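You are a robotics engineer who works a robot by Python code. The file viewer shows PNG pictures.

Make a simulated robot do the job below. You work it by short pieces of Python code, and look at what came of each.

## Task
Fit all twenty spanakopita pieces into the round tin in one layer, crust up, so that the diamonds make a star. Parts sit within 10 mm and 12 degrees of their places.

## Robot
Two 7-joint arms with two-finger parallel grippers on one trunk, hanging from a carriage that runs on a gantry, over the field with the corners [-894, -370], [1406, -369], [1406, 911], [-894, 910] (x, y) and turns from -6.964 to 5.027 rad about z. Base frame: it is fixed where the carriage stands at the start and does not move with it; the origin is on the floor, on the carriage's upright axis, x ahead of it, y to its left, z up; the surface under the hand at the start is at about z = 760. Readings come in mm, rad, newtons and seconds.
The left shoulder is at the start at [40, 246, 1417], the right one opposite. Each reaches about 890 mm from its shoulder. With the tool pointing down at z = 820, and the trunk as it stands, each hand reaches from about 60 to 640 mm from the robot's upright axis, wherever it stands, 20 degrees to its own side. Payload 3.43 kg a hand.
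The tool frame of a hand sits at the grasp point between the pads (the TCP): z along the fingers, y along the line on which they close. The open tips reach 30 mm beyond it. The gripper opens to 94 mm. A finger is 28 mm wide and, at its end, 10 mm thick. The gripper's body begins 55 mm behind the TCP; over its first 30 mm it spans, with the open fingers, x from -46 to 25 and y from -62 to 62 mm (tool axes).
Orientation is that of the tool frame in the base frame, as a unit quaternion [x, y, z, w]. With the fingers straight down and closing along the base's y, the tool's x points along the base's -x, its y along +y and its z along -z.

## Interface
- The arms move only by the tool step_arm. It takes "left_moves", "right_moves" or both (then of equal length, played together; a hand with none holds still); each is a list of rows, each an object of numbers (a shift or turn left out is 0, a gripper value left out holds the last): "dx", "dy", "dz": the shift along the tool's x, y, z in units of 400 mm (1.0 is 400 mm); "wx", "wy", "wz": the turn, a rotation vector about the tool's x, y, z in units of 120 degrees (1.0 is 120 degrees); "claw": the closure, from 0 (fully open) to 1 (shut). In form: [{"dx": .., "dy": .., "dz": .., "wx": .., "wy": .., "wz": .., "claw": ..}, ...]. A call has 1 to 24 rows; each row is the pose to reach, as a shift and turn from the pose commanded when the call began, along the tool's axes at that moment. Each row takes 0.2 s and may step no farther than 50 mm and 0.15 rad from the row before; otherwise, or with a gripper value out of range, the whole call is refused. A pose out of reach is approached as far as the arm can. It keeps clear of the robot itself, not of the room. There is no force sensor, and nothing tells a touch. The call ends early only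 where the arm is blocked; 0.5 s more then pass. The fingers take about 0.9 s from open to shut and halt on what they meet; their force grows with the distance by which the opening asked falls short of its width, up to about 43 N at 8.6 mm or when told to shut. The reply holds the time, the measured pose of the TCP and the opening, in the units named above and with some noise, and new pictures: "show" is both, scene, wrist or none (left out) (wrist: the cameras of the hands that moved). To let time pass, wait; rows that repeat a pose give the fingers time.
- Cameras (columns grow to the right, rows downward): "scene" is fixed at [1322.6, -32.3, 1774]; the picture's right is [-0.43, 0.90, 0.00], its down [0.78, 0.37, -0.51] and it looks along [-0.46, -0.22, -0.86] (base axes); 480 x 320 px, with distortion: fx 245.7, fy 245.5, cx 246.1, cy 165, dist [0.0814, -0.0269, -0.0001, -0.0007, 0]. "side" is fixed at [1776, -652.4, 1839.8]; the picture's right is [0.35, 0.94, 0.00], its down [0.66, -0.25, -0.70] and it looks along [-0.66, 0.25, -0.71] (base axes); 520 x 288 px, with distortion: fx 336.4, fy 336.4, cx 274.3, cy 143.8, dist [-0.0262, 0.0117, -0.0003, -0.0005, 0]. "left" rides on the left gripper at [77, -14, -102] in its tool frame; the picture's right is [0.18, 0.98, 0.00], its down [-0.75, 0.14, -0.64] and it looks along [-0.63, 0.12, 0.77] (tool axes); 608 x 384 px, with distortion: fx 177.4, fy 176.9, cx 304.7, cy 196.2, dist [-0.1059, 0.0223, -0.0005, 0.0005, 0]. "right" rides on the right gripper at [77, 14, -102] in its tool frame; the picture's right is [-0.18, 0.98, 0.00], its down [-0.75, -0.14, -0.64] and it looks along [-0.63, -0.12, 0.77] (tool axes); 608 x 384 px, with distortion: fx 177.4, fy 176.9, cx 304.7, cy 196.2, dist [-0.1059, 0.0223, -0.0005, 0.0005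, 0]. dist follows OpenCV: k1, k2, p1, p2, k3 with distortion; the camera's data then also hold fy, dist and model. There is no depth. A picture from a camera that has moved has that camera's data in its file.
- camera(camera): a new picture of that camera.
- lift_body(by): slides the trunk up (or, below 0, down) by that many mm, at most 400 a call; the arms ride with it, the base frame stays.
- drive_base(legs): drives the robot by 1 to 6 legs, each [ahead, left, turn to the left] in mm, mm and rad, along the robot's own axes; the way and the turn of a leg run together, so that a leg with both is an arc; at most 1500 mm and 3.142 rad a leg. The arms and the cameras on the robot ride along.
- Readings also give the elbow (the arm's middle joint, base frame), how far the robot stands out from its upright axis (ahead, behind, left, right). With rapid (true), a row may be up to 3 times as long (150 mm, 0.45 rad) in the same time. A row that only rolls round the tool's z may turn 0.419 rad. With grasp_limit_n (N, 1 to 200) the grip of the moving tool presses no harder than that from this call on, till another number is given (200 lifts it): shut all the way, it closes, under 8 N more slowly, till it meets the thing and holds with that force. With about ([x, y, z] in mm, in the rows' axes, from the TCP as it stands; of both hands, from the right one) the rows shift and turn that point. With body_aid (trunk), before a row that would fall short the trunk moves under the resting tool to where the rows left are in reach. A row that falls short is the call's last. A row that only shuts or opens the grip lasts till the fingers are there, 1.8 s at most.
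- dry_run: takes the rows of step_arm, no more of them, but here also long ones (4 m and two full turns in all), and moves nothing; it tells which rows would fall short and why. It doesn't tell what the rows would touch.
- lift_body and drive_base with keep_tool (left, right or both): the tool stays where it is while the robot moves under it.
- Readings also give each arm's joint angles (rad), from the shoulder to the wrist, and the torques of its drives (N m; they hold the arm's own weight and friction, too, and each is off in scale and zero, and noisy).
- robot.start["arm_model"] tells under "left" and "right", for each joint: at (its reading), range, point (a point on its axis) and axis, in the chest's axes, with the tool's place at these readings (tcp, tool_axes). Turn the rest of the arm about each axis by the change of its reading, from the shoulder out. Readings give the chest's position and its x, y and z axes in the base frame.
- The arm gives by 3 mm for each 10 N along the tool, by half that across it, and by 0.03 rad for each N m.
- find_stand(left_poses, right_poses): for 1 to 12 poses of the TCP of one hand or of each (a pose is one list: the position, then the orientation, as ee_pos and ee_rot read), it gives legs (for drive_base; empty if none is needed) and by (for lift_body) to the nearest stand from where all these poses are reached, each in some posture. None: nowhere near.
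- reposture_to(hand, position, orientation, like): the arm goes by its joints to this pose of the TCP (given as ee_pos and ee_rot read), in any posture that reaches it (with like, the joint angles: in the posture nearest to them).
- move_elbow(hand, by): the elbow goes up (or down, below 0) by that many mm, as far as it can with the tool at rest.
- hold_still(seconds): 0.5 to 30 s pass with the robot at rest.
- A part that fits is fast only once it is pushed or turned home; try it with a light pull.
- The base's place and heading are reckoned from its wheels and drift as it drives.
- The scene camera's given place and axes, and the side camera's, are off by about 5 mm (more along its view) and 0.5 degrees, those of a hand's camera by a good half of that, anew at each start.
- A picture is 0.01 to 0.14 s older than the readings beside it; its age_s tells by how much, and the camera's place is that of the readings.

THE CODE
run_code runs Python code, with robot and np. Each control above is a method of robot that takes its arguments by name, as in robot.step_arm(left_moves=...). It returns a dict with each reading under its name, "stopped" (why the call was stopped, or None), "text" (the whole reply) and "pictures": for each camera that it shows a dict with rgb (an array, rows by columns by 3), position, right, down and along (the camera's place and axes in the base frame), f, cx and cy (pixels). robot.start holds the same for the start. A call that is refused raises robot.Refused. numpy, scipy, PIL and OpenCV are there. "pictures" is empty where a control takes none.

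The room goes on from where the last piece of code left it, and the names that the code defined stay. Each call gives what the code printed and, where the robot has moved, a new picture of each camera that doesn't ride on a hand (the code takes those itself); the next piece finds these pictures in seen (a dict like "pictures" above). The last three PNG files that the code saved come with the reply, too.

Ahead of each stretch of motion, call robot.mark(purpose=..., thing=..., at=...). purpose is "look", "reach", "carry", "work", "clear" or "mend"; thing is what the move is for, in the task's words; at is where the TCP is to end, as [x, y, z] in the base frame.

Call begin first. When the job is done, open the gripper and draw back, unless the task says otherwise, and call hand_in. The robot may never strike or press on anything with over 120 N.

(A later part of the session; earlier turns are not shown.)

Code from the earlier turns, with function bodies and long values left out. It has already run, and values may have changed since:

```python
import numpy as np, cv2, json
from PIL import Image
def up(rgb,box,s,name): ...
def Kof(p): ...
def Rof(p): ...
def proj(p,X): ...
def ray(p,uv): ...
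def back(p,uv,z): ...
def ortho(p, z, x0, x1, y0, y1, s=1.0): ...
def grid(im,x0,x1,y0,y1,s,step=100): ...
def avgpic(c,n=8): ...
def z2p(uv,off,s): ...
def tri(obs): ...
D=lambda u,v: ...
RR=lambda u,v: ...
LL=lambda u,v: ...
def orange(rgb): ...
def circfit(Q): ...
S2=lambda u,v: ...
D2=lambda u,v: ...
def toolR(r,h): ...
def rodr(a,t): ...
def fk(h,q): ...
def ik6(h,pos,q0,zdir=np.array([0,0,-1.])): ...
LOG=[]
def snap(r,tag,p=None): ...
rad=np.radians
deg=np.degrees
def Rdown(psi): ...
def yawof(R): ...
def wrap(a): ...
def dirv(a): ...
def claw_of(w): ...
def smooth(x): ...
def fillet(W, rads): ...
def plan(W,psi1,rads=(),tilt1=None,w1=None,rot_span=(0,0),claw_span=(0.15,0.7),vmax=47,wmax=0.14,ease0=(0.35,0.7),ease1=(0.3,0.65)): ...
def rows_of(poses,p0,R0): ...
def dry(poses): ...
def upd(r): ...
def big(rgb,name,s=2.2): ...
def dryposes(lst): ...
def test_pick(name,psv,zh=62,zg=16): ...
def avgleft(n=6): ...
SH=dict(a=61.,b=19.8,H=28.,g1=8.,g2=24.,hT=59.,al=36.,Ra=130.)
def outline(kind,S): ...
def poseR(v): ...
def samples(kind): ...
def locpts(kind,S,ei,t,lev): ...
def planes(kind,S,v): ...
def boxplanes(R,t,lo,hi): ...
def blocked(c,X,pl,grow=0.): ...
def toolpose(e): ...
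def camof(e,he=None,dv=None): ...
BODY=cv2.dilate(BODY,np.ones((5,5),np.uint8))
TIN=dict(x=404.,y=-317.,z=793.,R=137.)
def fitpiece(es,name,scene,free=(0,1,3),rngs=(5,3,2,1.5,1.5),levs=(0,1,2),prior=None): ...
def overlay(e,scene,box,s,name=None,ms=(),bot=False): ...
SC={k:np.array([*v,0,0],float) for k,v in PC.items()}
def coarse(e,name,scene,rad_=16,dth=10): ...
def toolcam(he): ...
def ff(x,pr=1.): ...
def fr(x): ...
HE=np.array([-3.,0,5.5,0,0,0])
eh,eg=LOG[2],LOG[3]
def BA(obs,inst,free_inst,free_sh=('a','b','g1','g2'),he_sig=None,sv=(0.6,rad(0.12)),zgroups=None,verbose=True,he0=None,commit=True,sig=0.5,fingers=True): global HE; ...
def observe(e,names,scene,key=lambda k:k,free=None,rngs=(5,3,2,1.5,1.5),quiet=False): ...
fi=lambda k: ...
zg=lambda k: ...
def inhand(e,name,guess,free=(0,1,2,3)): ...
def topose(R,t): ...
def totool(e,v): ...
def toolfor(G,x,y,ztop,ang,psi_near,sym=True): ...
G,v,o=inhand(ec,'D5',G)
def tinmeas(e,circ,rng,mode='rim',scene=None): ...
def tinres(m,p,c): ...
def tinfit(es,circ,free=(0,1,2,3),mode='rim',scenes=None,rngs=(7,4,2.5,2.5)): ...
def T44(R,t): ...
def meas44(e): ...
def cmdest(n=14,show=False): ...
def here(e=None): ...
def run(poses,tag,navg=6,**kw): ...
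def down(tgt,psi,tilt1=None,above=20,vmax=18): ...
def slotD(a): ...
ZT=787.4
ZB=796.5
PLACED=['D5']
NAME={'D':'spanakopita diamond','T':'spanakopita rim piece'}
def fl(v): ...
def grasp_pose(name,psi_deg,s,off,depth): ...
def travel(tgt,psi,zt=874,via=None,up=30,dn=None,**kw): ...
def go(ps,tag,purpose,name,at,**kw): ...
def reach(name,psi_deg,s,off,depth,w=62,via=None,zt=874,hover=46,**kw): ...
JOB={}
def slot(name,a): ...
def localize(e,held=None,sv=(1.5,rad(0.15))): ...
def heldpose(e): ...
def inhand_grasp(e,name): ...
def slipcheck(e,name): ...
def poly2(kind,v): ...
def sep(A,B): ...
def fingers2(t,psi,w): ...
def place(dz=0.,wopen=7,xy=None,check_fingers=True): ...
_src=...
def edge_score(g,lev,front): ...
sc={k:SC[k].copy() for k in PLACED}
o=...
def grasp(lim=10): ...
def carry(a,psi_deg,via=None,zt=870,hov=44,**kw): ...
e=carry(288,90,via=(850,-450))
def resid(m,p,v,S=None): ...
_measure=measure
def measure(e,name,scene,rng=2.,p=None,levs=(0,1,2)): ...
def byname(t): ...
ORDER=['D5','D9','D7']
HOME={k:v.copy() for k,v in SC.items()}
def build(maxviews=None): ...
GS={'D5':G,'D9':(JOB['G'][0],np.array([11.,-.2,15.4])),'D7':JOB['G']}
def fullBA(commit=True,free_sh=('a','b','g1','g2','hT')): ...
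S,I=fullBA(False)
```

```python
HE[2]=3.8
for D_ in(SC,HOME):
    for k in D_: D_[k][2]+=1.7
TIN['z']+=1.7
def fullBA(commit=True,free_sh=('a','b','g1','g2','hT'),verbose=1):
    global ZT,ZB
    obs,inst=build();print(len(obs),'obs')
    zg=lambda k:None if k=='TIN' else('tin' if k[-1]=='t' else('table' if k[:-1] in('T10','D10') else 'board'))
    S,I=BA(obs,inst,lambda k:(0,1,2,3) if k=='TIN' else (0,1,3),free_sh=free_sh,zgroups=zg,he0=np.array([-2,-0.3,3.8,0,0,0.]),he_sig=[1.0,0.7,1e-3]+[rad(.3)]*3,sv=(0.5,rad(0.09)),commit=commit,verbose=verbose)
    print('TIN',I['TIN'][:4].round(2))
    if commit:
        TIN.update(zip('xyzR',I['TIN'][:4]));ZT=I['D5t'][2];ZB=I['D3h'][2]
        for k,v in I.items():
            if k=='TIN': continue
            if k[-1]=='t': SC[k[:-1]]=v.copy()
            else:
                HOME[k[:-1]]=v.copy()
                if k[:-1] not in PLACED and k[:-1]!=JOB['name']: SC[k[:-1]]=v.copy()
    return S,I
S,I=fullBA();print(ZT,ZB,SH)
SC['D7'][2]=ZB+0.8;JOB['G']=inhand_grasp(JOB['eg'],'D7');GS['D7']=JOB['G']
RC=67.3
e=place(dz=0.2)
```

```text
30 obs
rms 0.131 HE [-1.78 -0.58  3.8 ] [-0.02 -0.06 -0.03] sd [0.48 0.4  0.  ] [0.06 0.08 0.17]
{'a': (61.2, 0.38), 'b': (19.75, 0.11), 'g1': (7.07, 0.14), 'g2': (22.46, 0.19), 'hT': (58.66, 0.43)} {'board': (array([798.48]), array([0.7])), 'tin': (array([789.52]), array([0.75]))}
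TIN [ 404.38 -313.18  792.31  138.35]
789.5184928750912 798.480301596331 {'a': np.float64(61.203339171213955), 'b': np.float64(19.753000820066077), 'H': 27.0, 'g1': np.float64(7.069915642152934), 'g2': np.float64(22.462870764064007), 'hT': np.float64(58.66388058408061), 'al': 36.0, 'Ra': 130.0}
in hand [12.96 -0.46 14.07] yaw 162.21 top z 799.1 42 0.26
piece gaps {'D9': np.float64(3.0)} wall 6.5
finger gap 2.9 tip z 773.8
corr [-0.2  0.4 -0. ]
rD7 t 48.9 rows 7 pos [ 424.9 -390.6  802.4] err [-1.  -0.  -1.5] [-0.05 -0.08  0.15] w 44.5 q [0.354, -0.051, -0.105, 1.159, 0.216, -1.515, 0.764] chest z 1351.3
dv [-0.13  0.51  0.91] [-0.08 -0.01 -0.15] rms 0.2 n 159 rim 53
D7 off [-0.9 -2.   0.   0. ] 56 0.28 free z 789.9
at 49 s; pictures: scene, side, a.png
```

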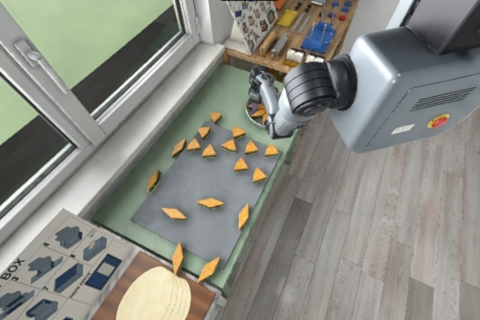

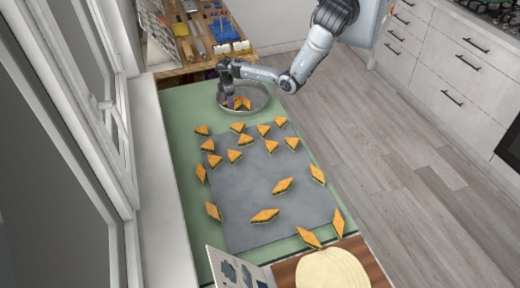

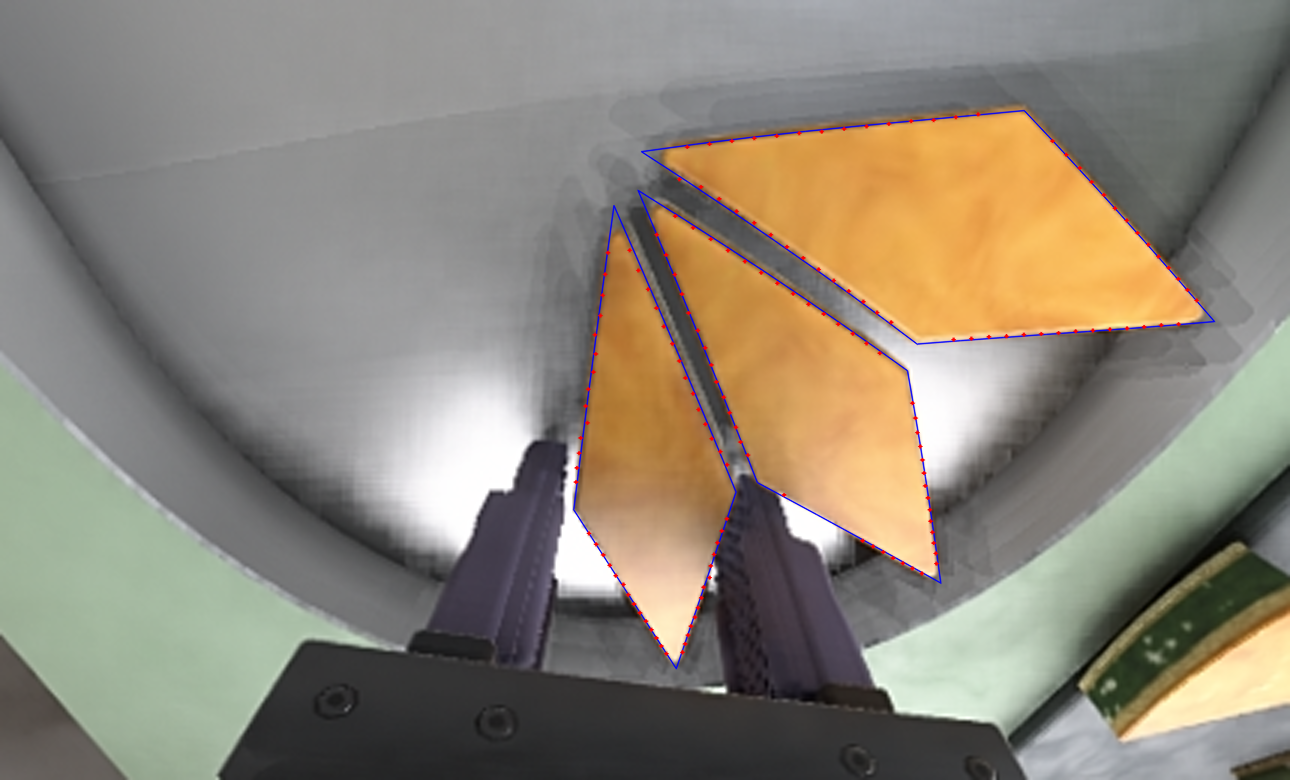

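```python
ims=[]
for tag,n in(('gD7','D7'),('gD9','D9'),('cD7','D7')):
    q=byname(tag);p=camof(q);S_={n:topose(p['Rt']@GS['D9'][0],p['t']+p['Rt']@GS['D9'][1])}
    o=fitpiece(q,n,S_,free=(0,1,2,3),rngs=(2.5,1.5,1.5),prior=np.array([.02,.02,1.0,.02,.1,.1]));G_=totool(q,S_[n]);m=o['ms'][0];rs=resid(m,p,S_[n])/m['w']
    print(tag,G_[1].round(2),deg(np.arctan2(G_[0][1,0],G_[0][0,0])).round(2),o['rms'],{i:rs[m['ei']==i].round(1).tolist() for i in range(4)})
    ims.append(overlay(q,S_,(270,60,350,230),5.5,None,o['ms']))
Image.fromarray(np.hstack(ims)).save('a.png')
```

```text
gD7 [11.72 -0.4  15.52] 162.01 0.24 {0: [-0.2, -1.5, 0.1, 0.3, 0.6], 1: [1.2, 1.2, 1.0, 1.0, 1.0, 1.2, 1.4, 1.4, 1.4, 1.3, 1.3, 1.3, 1.4, 1.4], 2: [-0.0, 0.1, -0.1, 0.1, 0.1, -0.1, 0.2, 0.0, -0.1, -0.1, 0.1, -0.1, 0.0], 3: [0.1, -0.1, -0.1, -0.0, 0.0, -0.1, -0.1, 0.0, 0.1, 0.2, 0.1, 0.0, -0.2]}
gD9 [10.87 -0.51 15.28] 162.19 0.09 {0: [-0.1, 0.1, 0.0, -0.1, -0.0, -0.1], 1: [-0.8, -1.1, 0.2, -1.1, -1.0, -1.0, -0.7, -0.8, -1.0, -1.2, -1.2, -1.2, -0.6, -0.3], 2: [0.1, 0.0, -0.2, 0.0, 0.1, 0.0, -0.1, 0.0, 0.1, -0.2, 0.1, -0.1], 3: [0.3, 0.1, -0.1, -0.0, 0.0, -0.1, -0.1, -0.2, -0.0, 0.1, -0.0, -0.0, -0.1, 0.1]}
cD7 [11.97 -0.29 15.43] 161.84 0.3 {0: [0.3, 0.3, 0.4, 0.4, -1.8], 1: [-0.8, -0.7, -0.5, -0.7, -1.3, -0.4, -0.6, -0.4, -0.6, -0.9, -1.1, -1.0, -0.6], 2: [0.1, 0.0, 0.2, 0.1, -0.0, -0.2, -0.2, 0.1, -0.0, 0.2, -0.1, -0.1, 0.4], 3: [0.1, -0.1, -0.1, -0.0, -0.1, -0.1, -0.1, -0.1, 0.2, 0.4, 0.3, 0.2, 0.2, 0.0]}
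at 49 s; pictures: a.png
```

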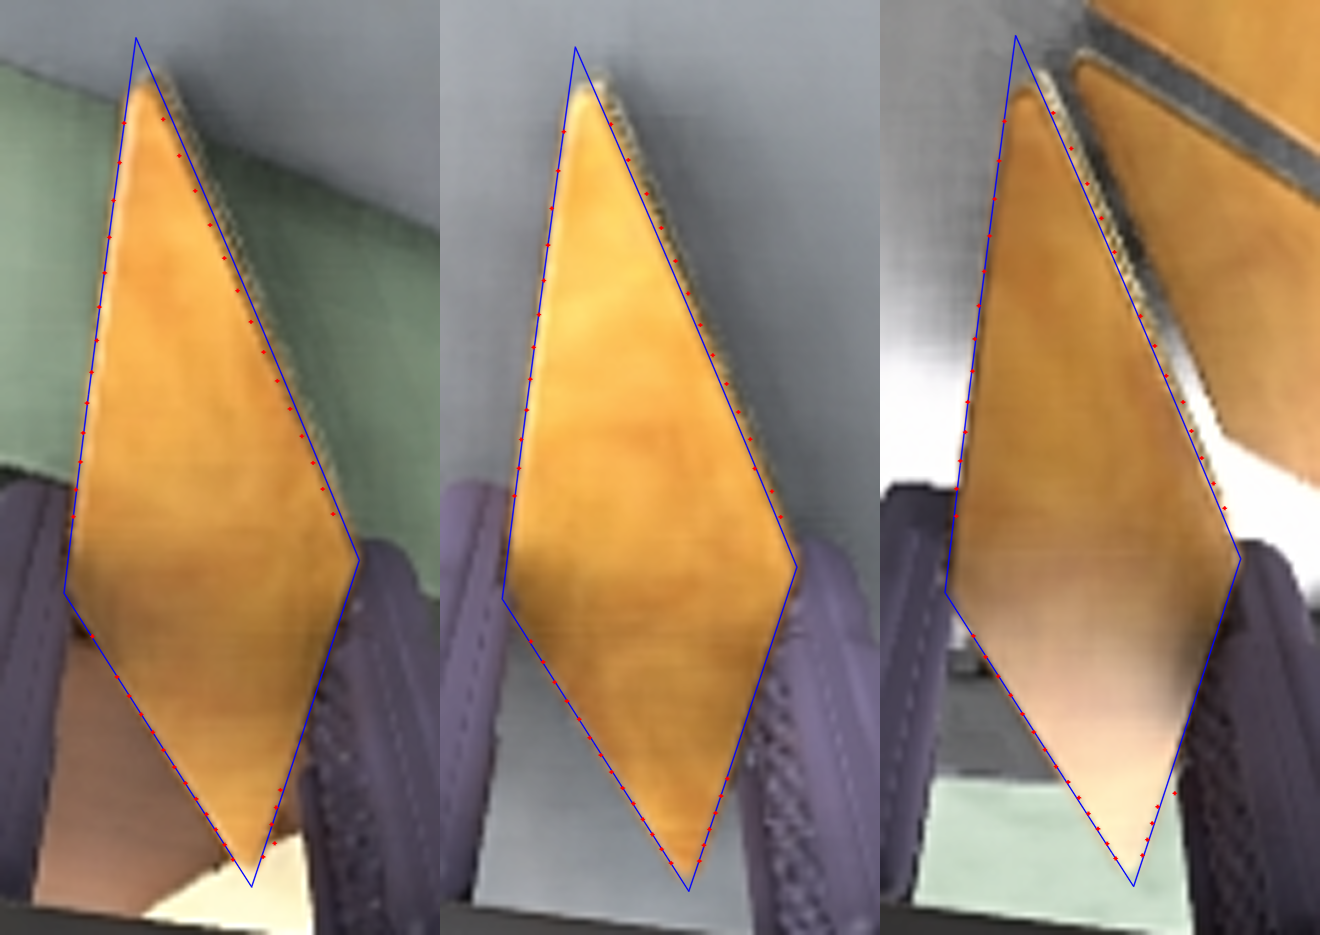

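```python
def inhand_grasp(e,name):
    Gp=totool(e,SC[name]);v=SC[name];fr=(0,1,2,3)
    S_={name:v.copy()};o=fitpiece(e,name,S_,free=fr,rngs=(4,2.5,1.5,1.5),prior=np.array([.02,.02,2.0,.02,.1,.1]))
    G=totool(e,S_[name]);print('in hand',G[1].round(2),'expected',Gp[1].round(2),'yaw',deg(np.arctan2(G[0][1,0],G[0][0,0])).round(2),'top z',S_[name][2].round(1),o['n'],o['rms'])
    if name[0]=='D' and abs(G[1][0]-Gp[1][0])<2.5: G[1][0]=0.6*G[1][0]+0.4*Gp[1][0]
    JOB['ms_g']=o['ms'][0];GS[name]=G;JOB['vg']=S_[name];return G
_reach=reach
def reach(name,*a,**k):
    ORDER.append(name);return _reach(name,*a,**k)
SC['D4'][2]=ZB+1;SC['D4'][:2]=[1264,-335.5]
SC['D2']=np.array([1249,-212.7,797.2,-19.4,0.8,8.2]);HOME['D2']=SC['D2'].copy()
e=reach('D4',223,18,11,13,via=(850,-420),zt=868)
```

```text
hD4 t 53.8 rows 22 pos [1255.9 -343.8  863. ] err [-0.1 -0.8  0.5] [ 0.26  0.12 -0.24] w 61.4 q [-0.155, 0.318, 1.724, 1.34, 0.761, -1.723, 0.707] chest z 1351.1
D4 [1264.  -336.7  799.5   25.1    0.     0. ] was [1264.  -335.5  799.5   25.3] 81 0.35 | free [1264.3 -335.8  797.    25.     1.    -0.3] 0.2
at 54 s; pictures: scene, side, a.png
```

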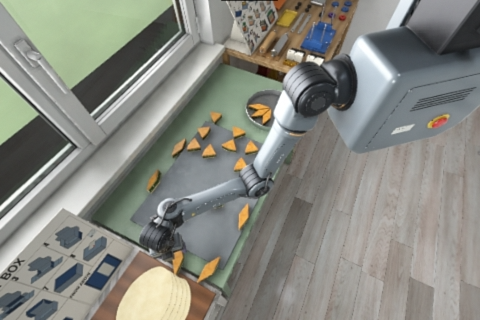

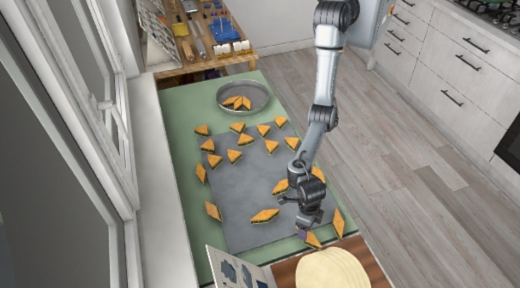

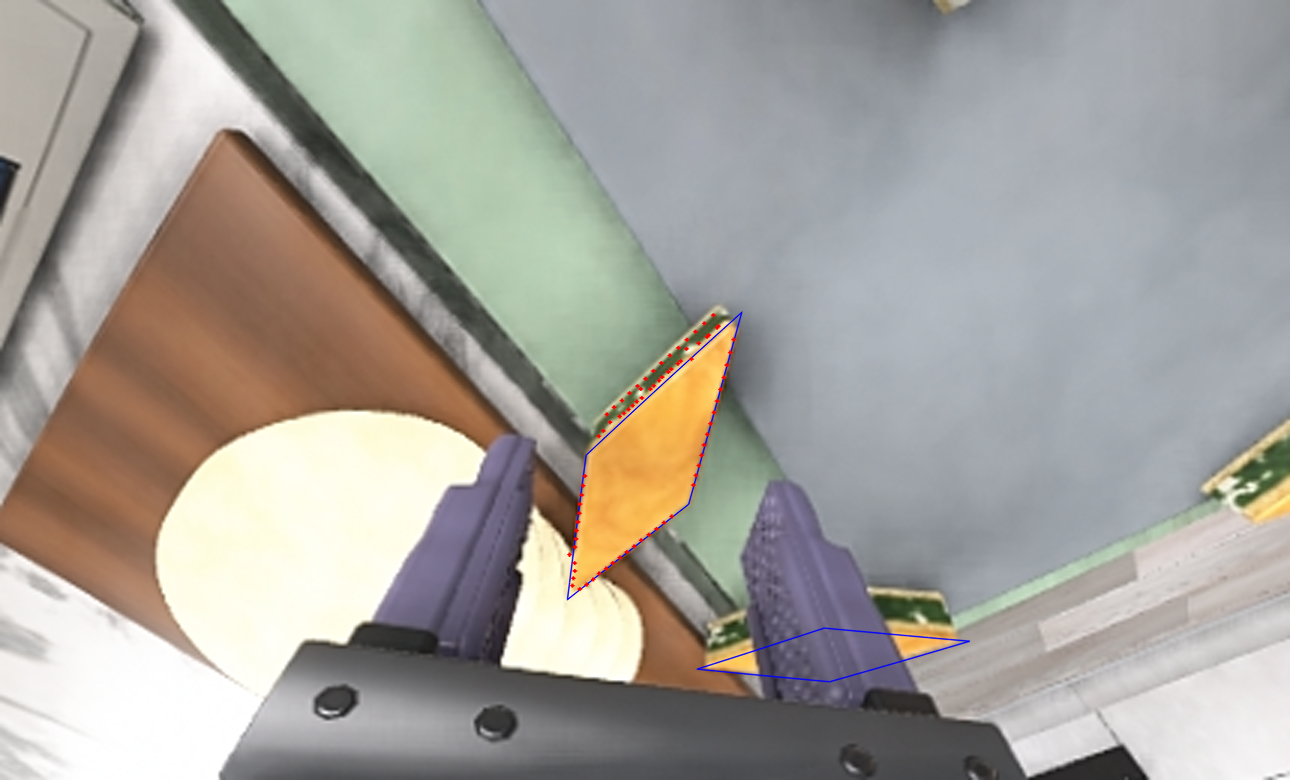

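```python
SC['D4'][2]=798.0;o=fitpiece(e,'D4',SC);print(SC['D4'].round(1),o['rms'])
e=grasp();overlay(e,{'D4':JOB['vg']},(200,40,420,240),4,'b.png',[JOB['ms_g']])
assert 36<e['w']<39
e=carry(36,54,via=(850,-400))
```

```text
[1264.4 -336.   798.    25.1    0.     0. ] 0.27
gD4 t 57.1 rows 7 pos [1256.9 -343.5  814.8] err [ 0.5  0.1 -0.2] [-0.13 -0.04  0.07] w 37.6 q [-0.068, 0.342, 1.819, 1.206, 0.709, -1.548, 0.668] chest z 1351.1
in hand [-11.74  -0.95  16.83] expected [-10.6    0.37  16.81] yaw -161.77 top z 798.0 55 0.17
cD4 t 62.9 rows 25 pos [ 466.4 -264.6  849.8] err [ 0.3  0.4 -0.5] [-0.06 -0.15  0.01] w 37.6 q [0.035, -0.012, -0.276, 1.695, -0.026, -1.733, 0.536] chest z 1351.1
edge shifts px {0: -0.08, 1: 0.34}
dv [1.1  0.37 0.63] [ 0.05 -0.01 -0.  ] rms 0.13 n 78 rim 59
at 63 s; pictures: scene, side, b.png, a.png
```

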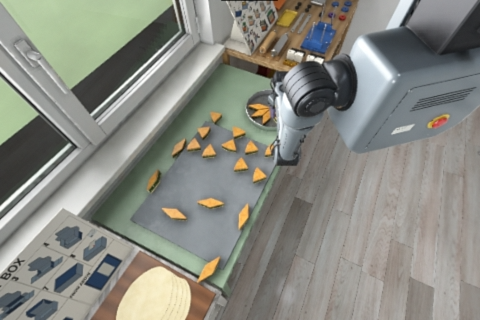

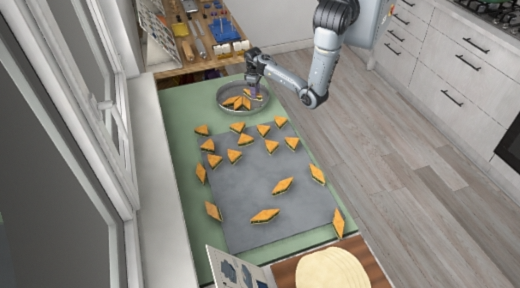

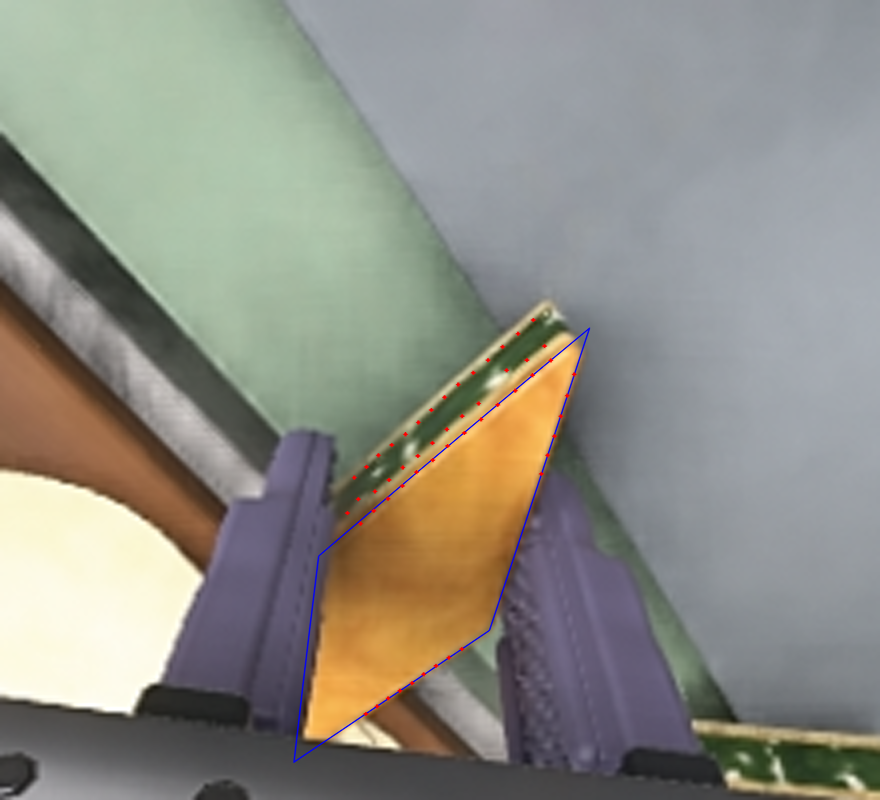

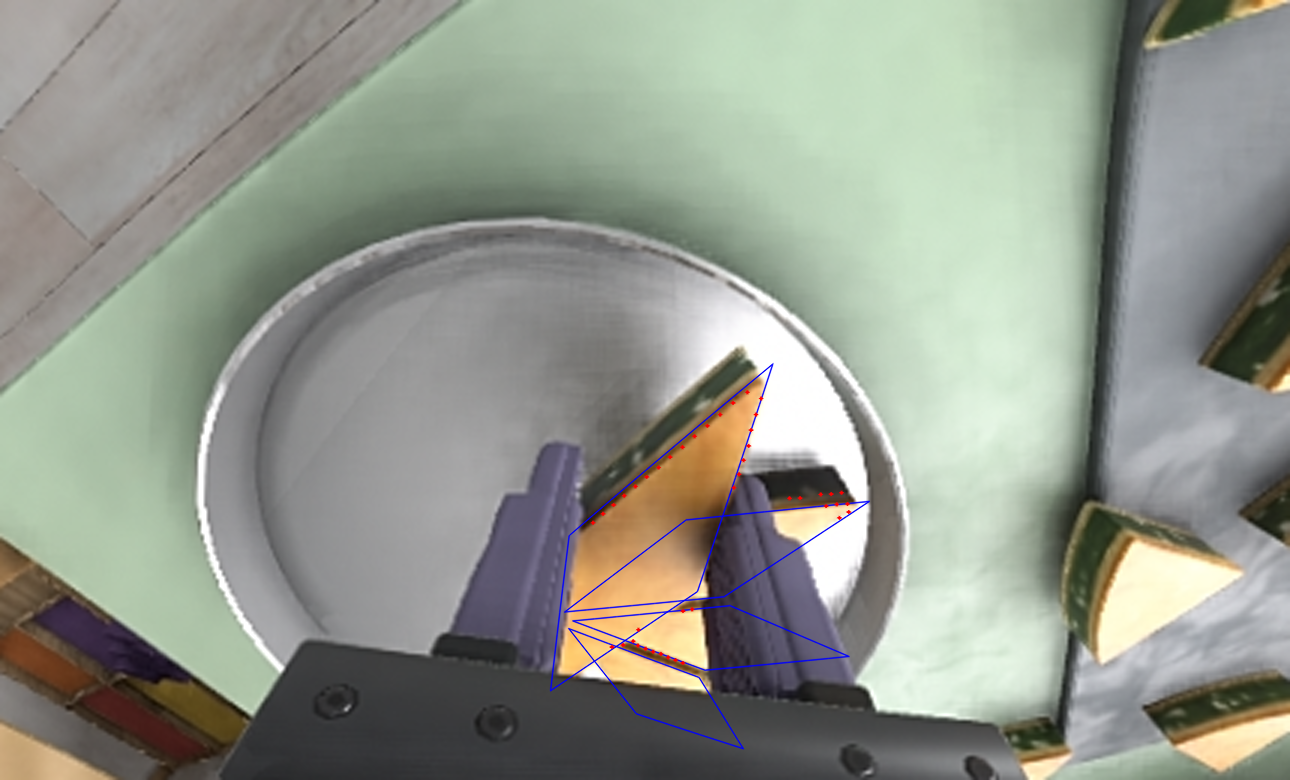

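```python
plan.__defaults__=tuple(49.3 if d==47 else(0.147 if d==0.14 else d) for d in plan.__defaults__);print(plan.__defaults__)
JOB['G'][1][1]=-0.5
e=place(dz=0.2)
# leaning diamond: refit from the two earlier views
SC['D8']=np.array([1036.5,-622.5,793,17.1,26.1,-0.9]);o=fitpiece([eh,eg],'D8',SC,free=(0,1,2,3,4,5));print(SC['D8'].round(1),o['rms'])
v=SC['D8'];O=outline('D',SH);R8=poseR(v)
print('top',(np.c_[O,np.zeros(4)]@R8.T+v[:3]).round(1));print('bot',(np.c_[O,np.full(4,-27)]@R8.T+v[:3]).round(1))
B=(760,1130,-760,-520)
Image.fromarray(np.vstack([grid(ortho(camof(eh),771.5,*B,2.4),*B,2.4,50),grid(ortho(camof(eg),771.5,*B,2.4),*B,2.4,50)])).save('b.png')
```

```text
((), None, None, (0, 0), (0.15, 0.7), 49.3, 0.147, (0.35, 0.7), (0.3, 0.65))
piece gaps {'D5': np.float64(2.2)} wall 6.5
finger gap 1.9 tip z 776.5
corr [1.1 0.5 0.2]
rD4 t 64.8 rows 7 pos [ 464.8 -264.9  805.5] err [ 0.1  0.4 -0.8] [0.01 0.04 0.14] w 44.5 q [0.04, -0.012, -0.279, 1.569, -0.023, -1.609, 0.536] chest z 1351.0
dv [0.24 0.17 0.24] [ 0.02 -0.06 -0.01] rms 0.11 n 71 rim 57
D4 off [-0.4 -0.7  0.   0.8] 63 0.32 free z 787.9
[1035.6 -623.   791.4   17.1   26.2   -0.8] 0.11
top [[1094.  -607.   800.1]
 [1029.7 -606.   799.7]
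 [ 977.1 -638.9  782.7]
 [1041.4 -639.9  783.1]]
bot [[1094.4 -595.1  775.9]
 [1030.1 -594.1  775.5]
 [ 977.5 -627.   758.5]
 [1041.8 -628.   758.9]]
at 65 s; pictures: scene, side, a.png, b.png
```

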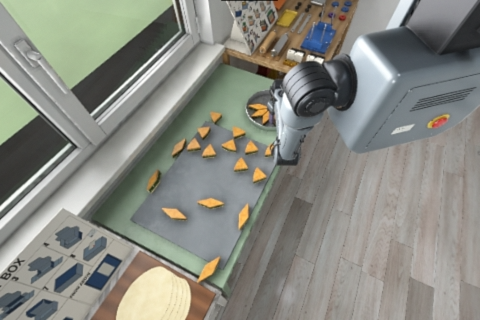

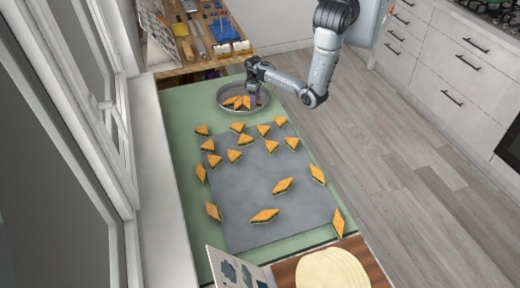

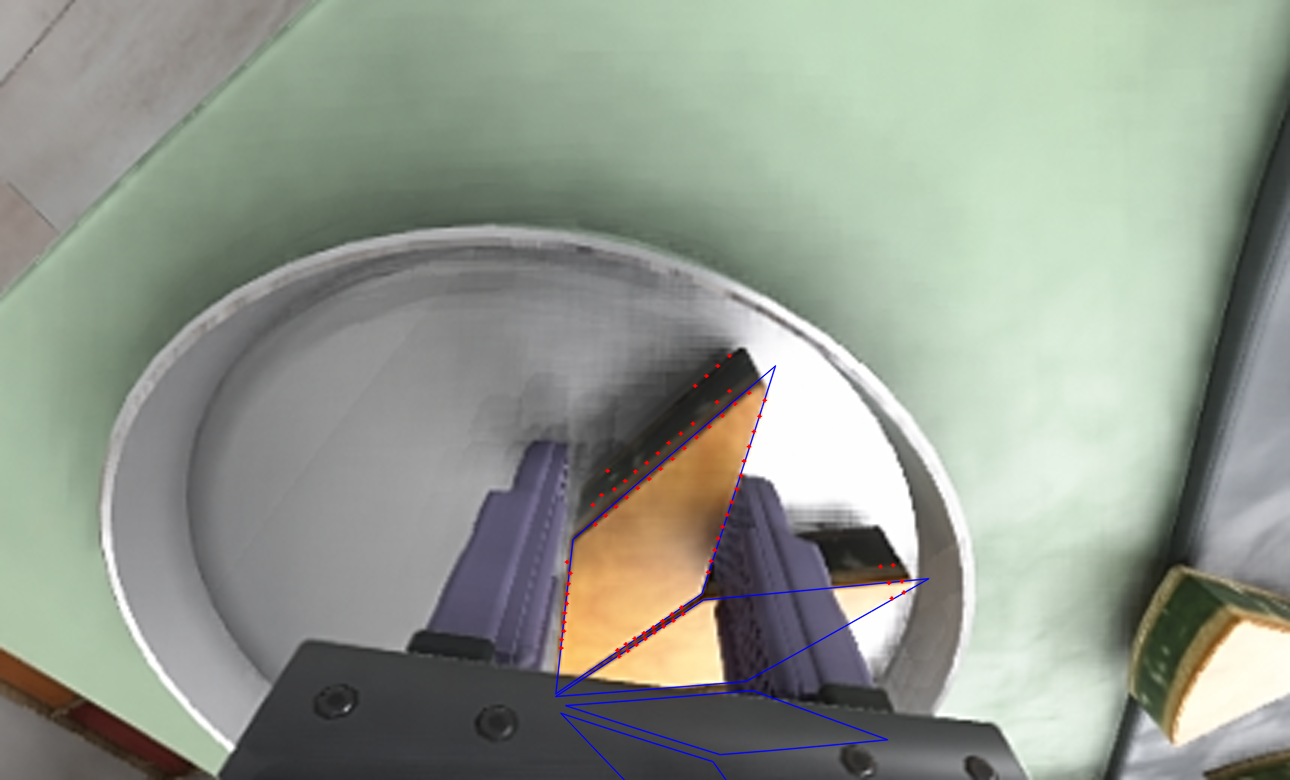

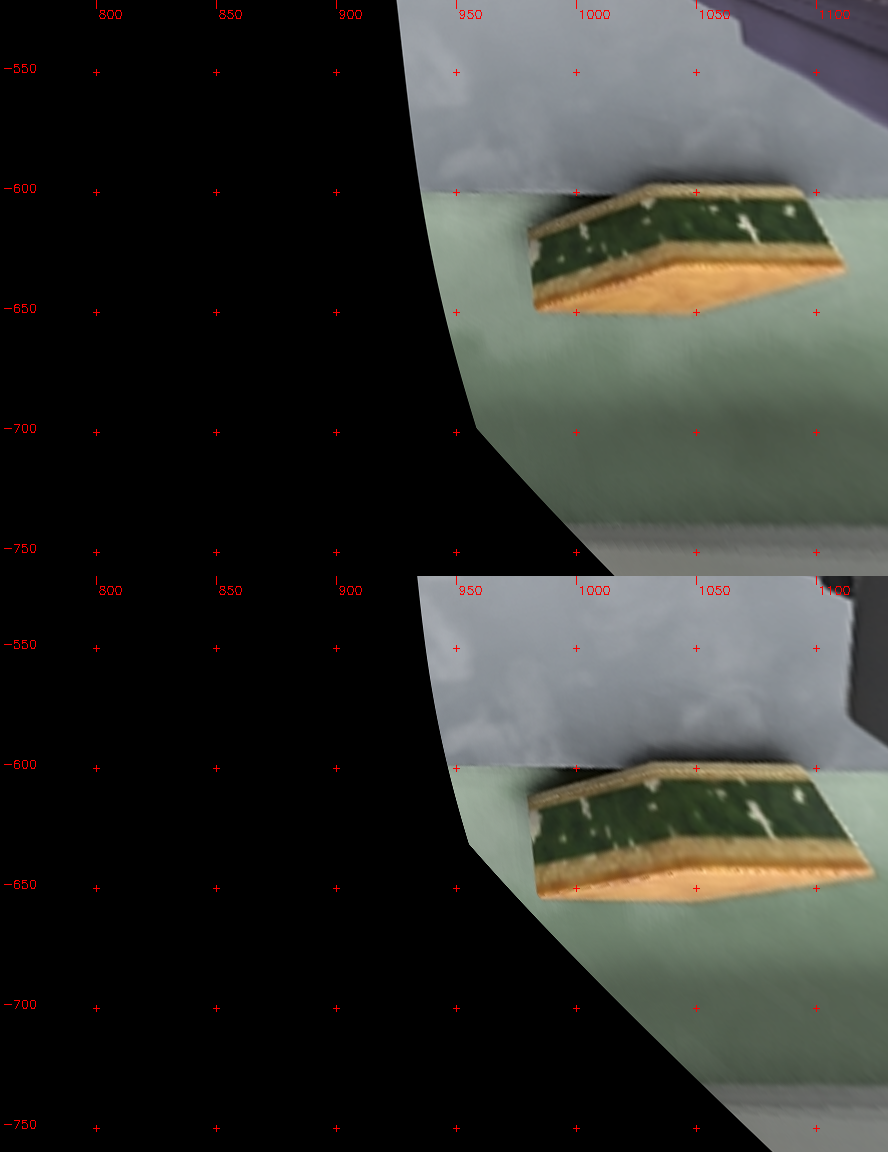

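```python
ORDER.append('D8');JOB.update(name='D8',psi=179,s=-18,off=-11,depth=12)
psi=rad(179.1);tgt=np.array([1036,-619,856.])
ps=travel(tgt,psi,zt=870,w1=64,claw_span=(0.2,0.7))
full=ps+[(np.array([1036,-619,805.]),Rdown(psi),None),(np.array([1036,-646,805.]),Rdown(psi),None),(np.array([1047,-631,804.]),Rdown(psi),None)]
print(len(ps),dry(full)['text'])
e=go(ps,'hD8','reach','D8',[1036,-619,805])
o=fitpiece(e,'D8',SC,free=(0,1,2,3,4,5));print(SC['D8'].round(1),o['rms'])
v=SC['D8'];R8=poseR(v)
print('top',(np.c_[O,np.zeros(4)]@R8.T+v[:3]).round(1));print('bot',(np.c_[O,np.full(4,-27)]@R8.T+v[:3]).round(1))
overlay(e,{'D8':v},(0,0,608,384),2.2,'a.png',o['ms'],True)
B=(940,1130,-700,-560);Image.fromarray(grid(ortho(camof(e),771.,*B,4),*B,4,20)).save('b.png')
```

```text
19 every row is in reach
hD8 t 69.1 rows 19 pos [1035.2 -619.2  855.8] err [-0.8 -0.2 -0.2] [0.   0.02 0.09] w 63.6 q [0.255, 0.513, 1.098, 0.993, 0.487, -1.557, 0.766] chest z 1351.1
[1035.2 -622.5  792.1   16.5   26.5    1.2] 0.14
top [[1094.  -606.7  798.7]
 [1029.7 -605.6  800.7]
 [ 976.5 -638.3  785.5]
 [1040.8 -639.4  783.5]]
bot [[1093.5 -594.6  774.5]
 [1029.2 -593.5  776.5]
 [ 975.9 -626.3  761.4]
 [1040.2 -627.4  759.4]]
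at 69 s; pictures: scene, side, a.png, b.png
```

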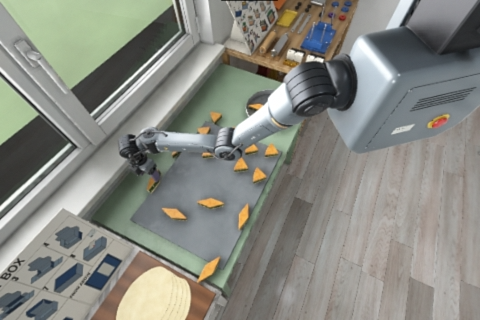

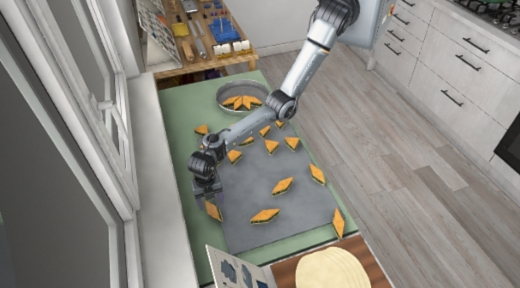

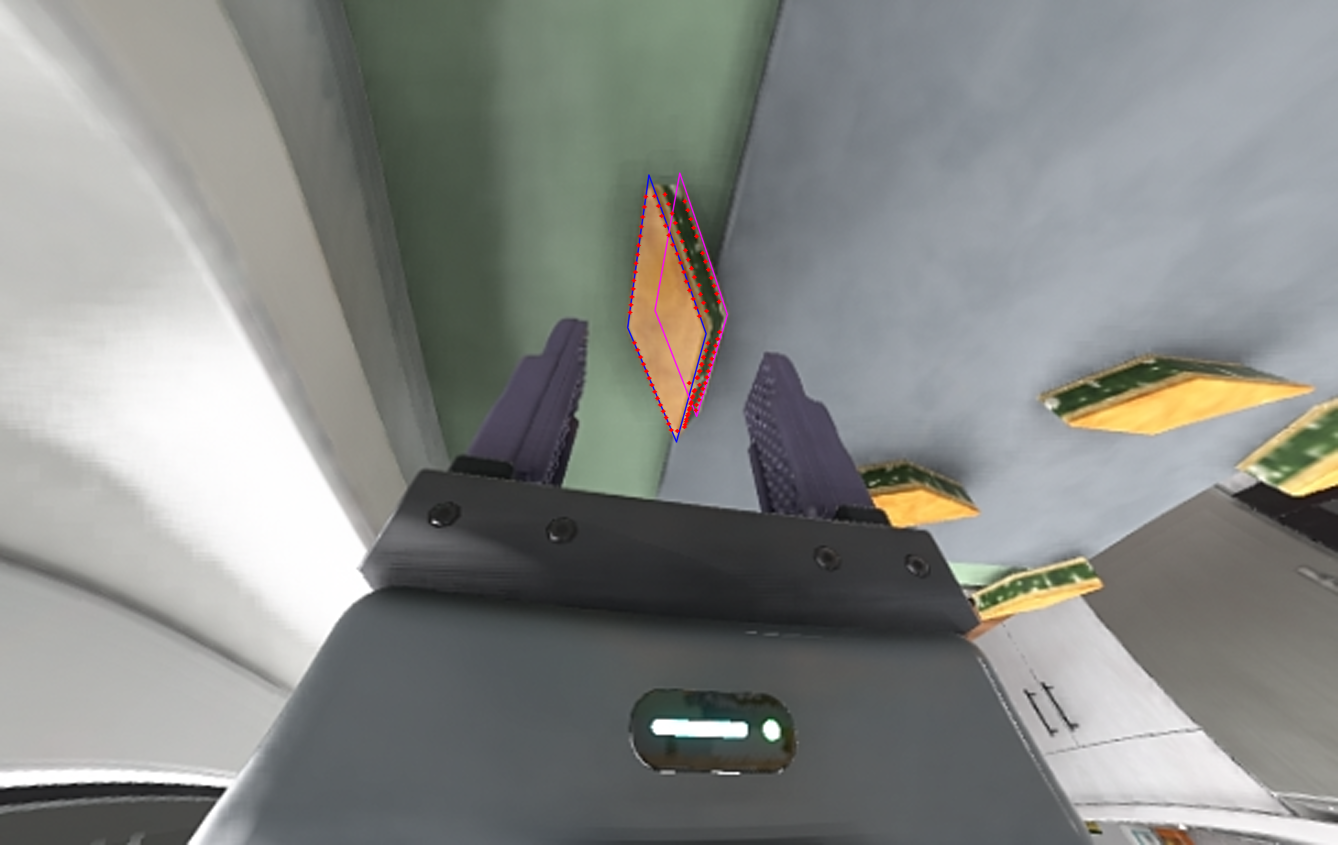

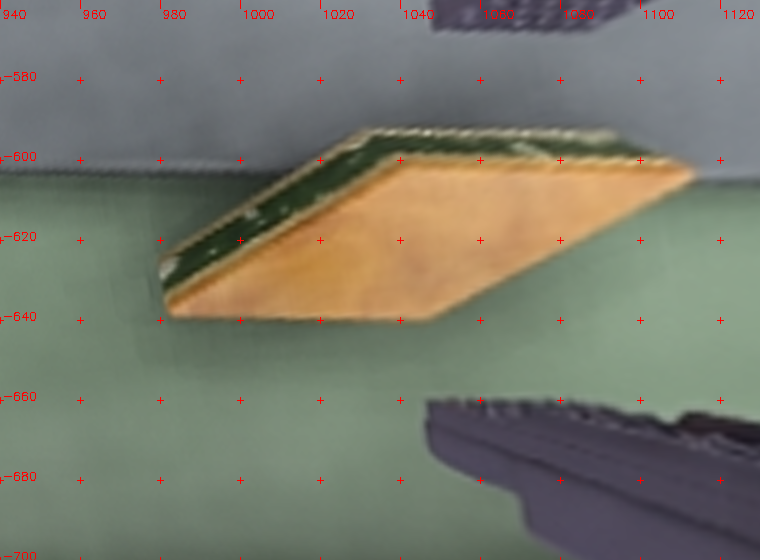

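```python
psi=rad(179.1);Rp=Rdown(psi)
way=[(1036.5,-619,846),(1037,-619,829),(1038,-619,815),(1038,-619,807),(1038,-620,805.2),(1038,-625,805),(1038,-631,805),(1038,-637,805),(1038,-643,805),(1038,-647,805),(1038,-647,805),(1040,-643,805),(1044,-636,805),(1046,-632,804.8)]
ps=[(np.array(w,float),Rp,None) for w in way]
robot.mark(purpose='work',thing='spanakopita diamond leaning on the board',at=[1046,-632,805])
e=run(ps,'pD8')
SC['D8']=np.array([1035.3,-631,787,17,0,0.]);coarse(e,'D8',SC);o=fitpiece(e,'D8',SC,free=(0,1,2,3));S_={'D8':SC['D8'].copy()};o2=fitpiece(e,'D8',S_,free=(0,1,2,3,4,5),rngs=(3,2,1.5))
print(SC['D8'].round(1),o['rms'],S_['D8'].round(1),o2['rms']);overlay(e,S_,(90,0,520,260),3,'a.png',o2['ms'],True);e['obs']=[]
```

```text
pD8 t 72.2 rows 14 pos [1045.5 -632.2  805.2] err [-0.5 -0.2  0.4] [-0.09  0.03  0.04] w 63.6 q [0.34, 0.607, 1.164, 0.665, 0.394, -1.325, 0.792] chest z 1351.0
[1036.6 -634.1  785.6   15.9    0.     0. ] 0.09 [1036.  -634.1  786.2   15.8   -1.9   -0.3] 0.09
at 72 s; pictures: scene, side, a.png
```

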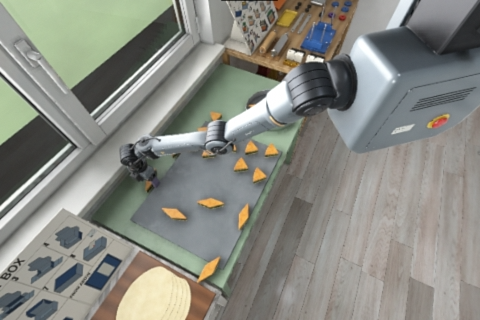

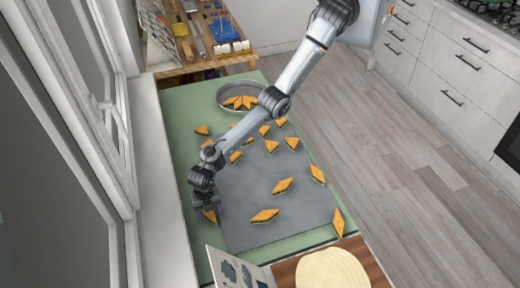

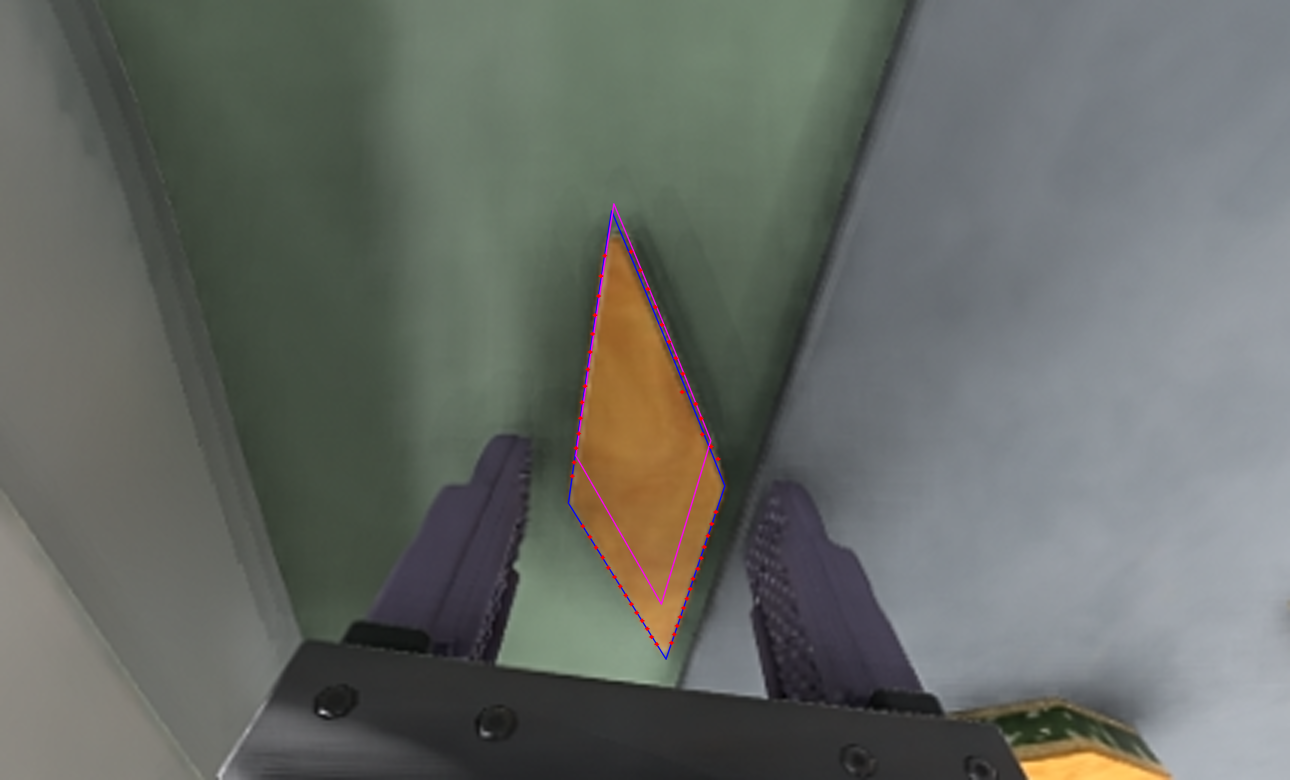

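```python
SC['D8'][2]=786.2;fitpiece(e,'D8',SC);g,psi=grasp_pose('D8',179,-18,-11,12);print(g,deg(psi))
Rp=Rdown(psi);ps=[(g,Rp,None),(g,Rp,1.0)]
robot.mark(purpose='reach',thing='spanakopita diamond',at=fl(g));e=run(ps,'gD8',grasp_limit_n=10)
JOB['G']=inhand_grasp(e,'D8');JOB['eg']=e;overlay(e,{'D8':JOB['vg']},(200,40,420,240),4,'b.png',[JOB['ms_g']])
assert 36<e['w']<39
JOB['G'][1][1]=-0.5
e=carry(252,54,zt=872)
```

```text
[1046.92535916 -634.58271472  804.2       ] 177.71575908904336
gD8 t 74.7 rows 2 pos [1048.  -634.6  804.9] err [ 1.1 -0.   0.7] [-0.04 -0.03 -0.2 ] w 37.7 q [0.346, 0.623, 1.161, 0.635, 0.372, -1.314, 0.785] chest z 1351.1
in hand [11.   -0.39 18.69] expected [12.12 -0.06 18.67] yaw 161.99 top z 786.2 47 0.11
cD8 t 79.2 rows 20 pos [ 376.9 -386.4  851.6] err [-0.3  0.3 -0.6] [0.21 0.09 0.1 ] w 37.7 q [0.466, -0.07, -0.133, 1.129, 0.04, -1.6, 0.339] chest z 1351.1
edge shifts px {0: 0.47, 2: -0.89, 3: -0.51}
dv [-0.87  0.6   0.2 ] [-0.09 -0.25 -0.14] rms 0.16 n 224 rim 71
at 79 s; pictures: scene, side, b.png, a.png
```

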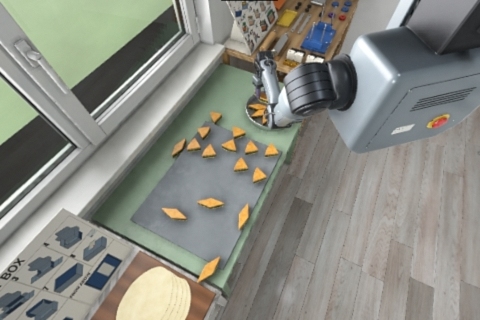

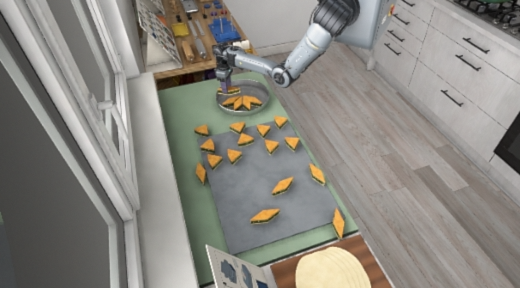

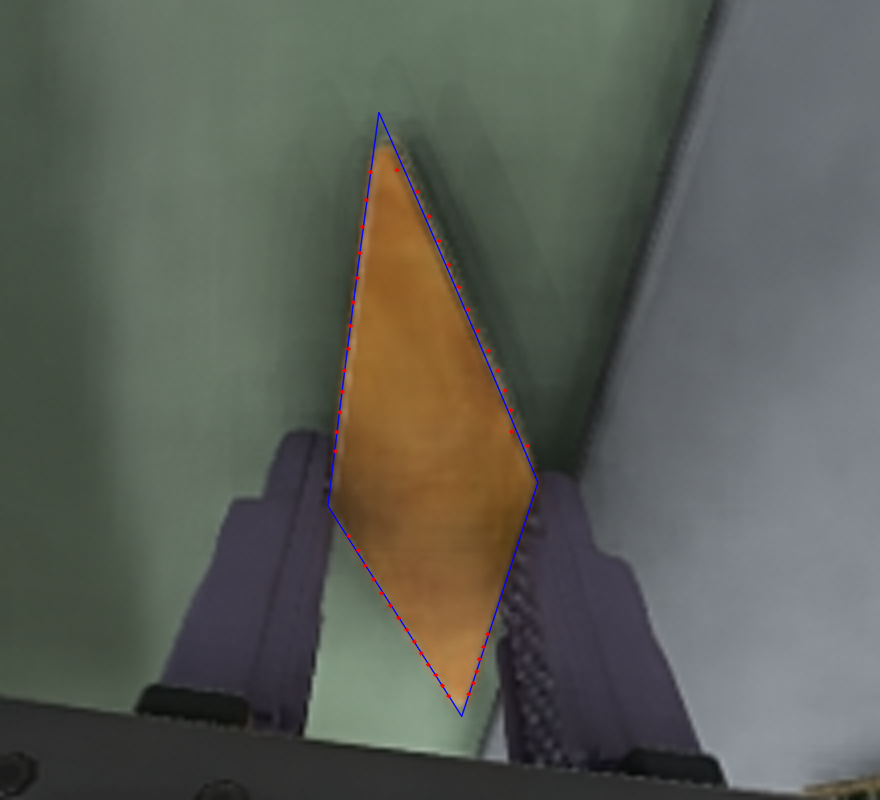

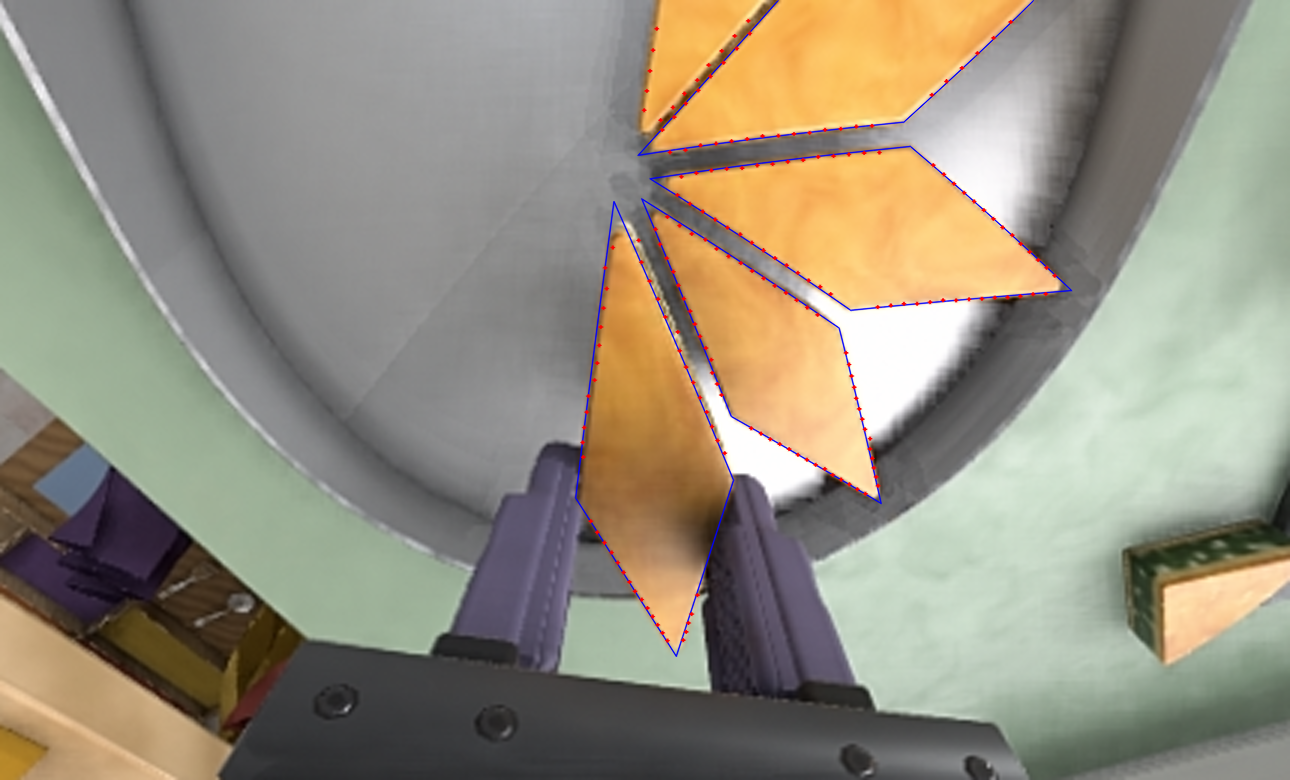

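```python
e=place(dz=0.2)
HOME['D8']=np.array([1035.4,-622.7,791.8,17,26.2,-0.5])
S,I=fullBA()
def report():
    for k in PLACED:
        v=SC[k];d=v[:2]-[TIN['x'],TIN['y']];a=SLOT[k];u=dirv(rad(a))[:2];x,y,ang=slot(k,a)
        print(k,a,'r',(d@u).round(1),'side',(d@[-u[1],u[0]]).round(1),'turn',deg(wrap(rad(v[3]-ang))*(1)).round(1),{j:round(float(sep(poly2(k[0],v),poly2(j[0],SC[j]))),1) for j in PLACED if j!=k and np.hypot(*(SC[j][:2]-v[:2]))<62})
SLOT={'D5':0,'D9':324,'D7':288,'D4':36,'D8':252};report()
```

```text
piece gaps {'D7': np.float64(2.9)} wall 6.5
finger gap 0.4 tip z 778.4
Traceback (most recent call last):
  File "code45", line 2, in <module>
    e=place(dz=0.2)
  File "code33", line 27, in place
    if check_fingers and fg<1.8: raise RuntimeError('finger')
                                 ^^^^^^^^^^^^^^^^^^^^^^^^^^^^
RuntimeError: finger
at 79 s; pictures: none, as the robot has not moved
```

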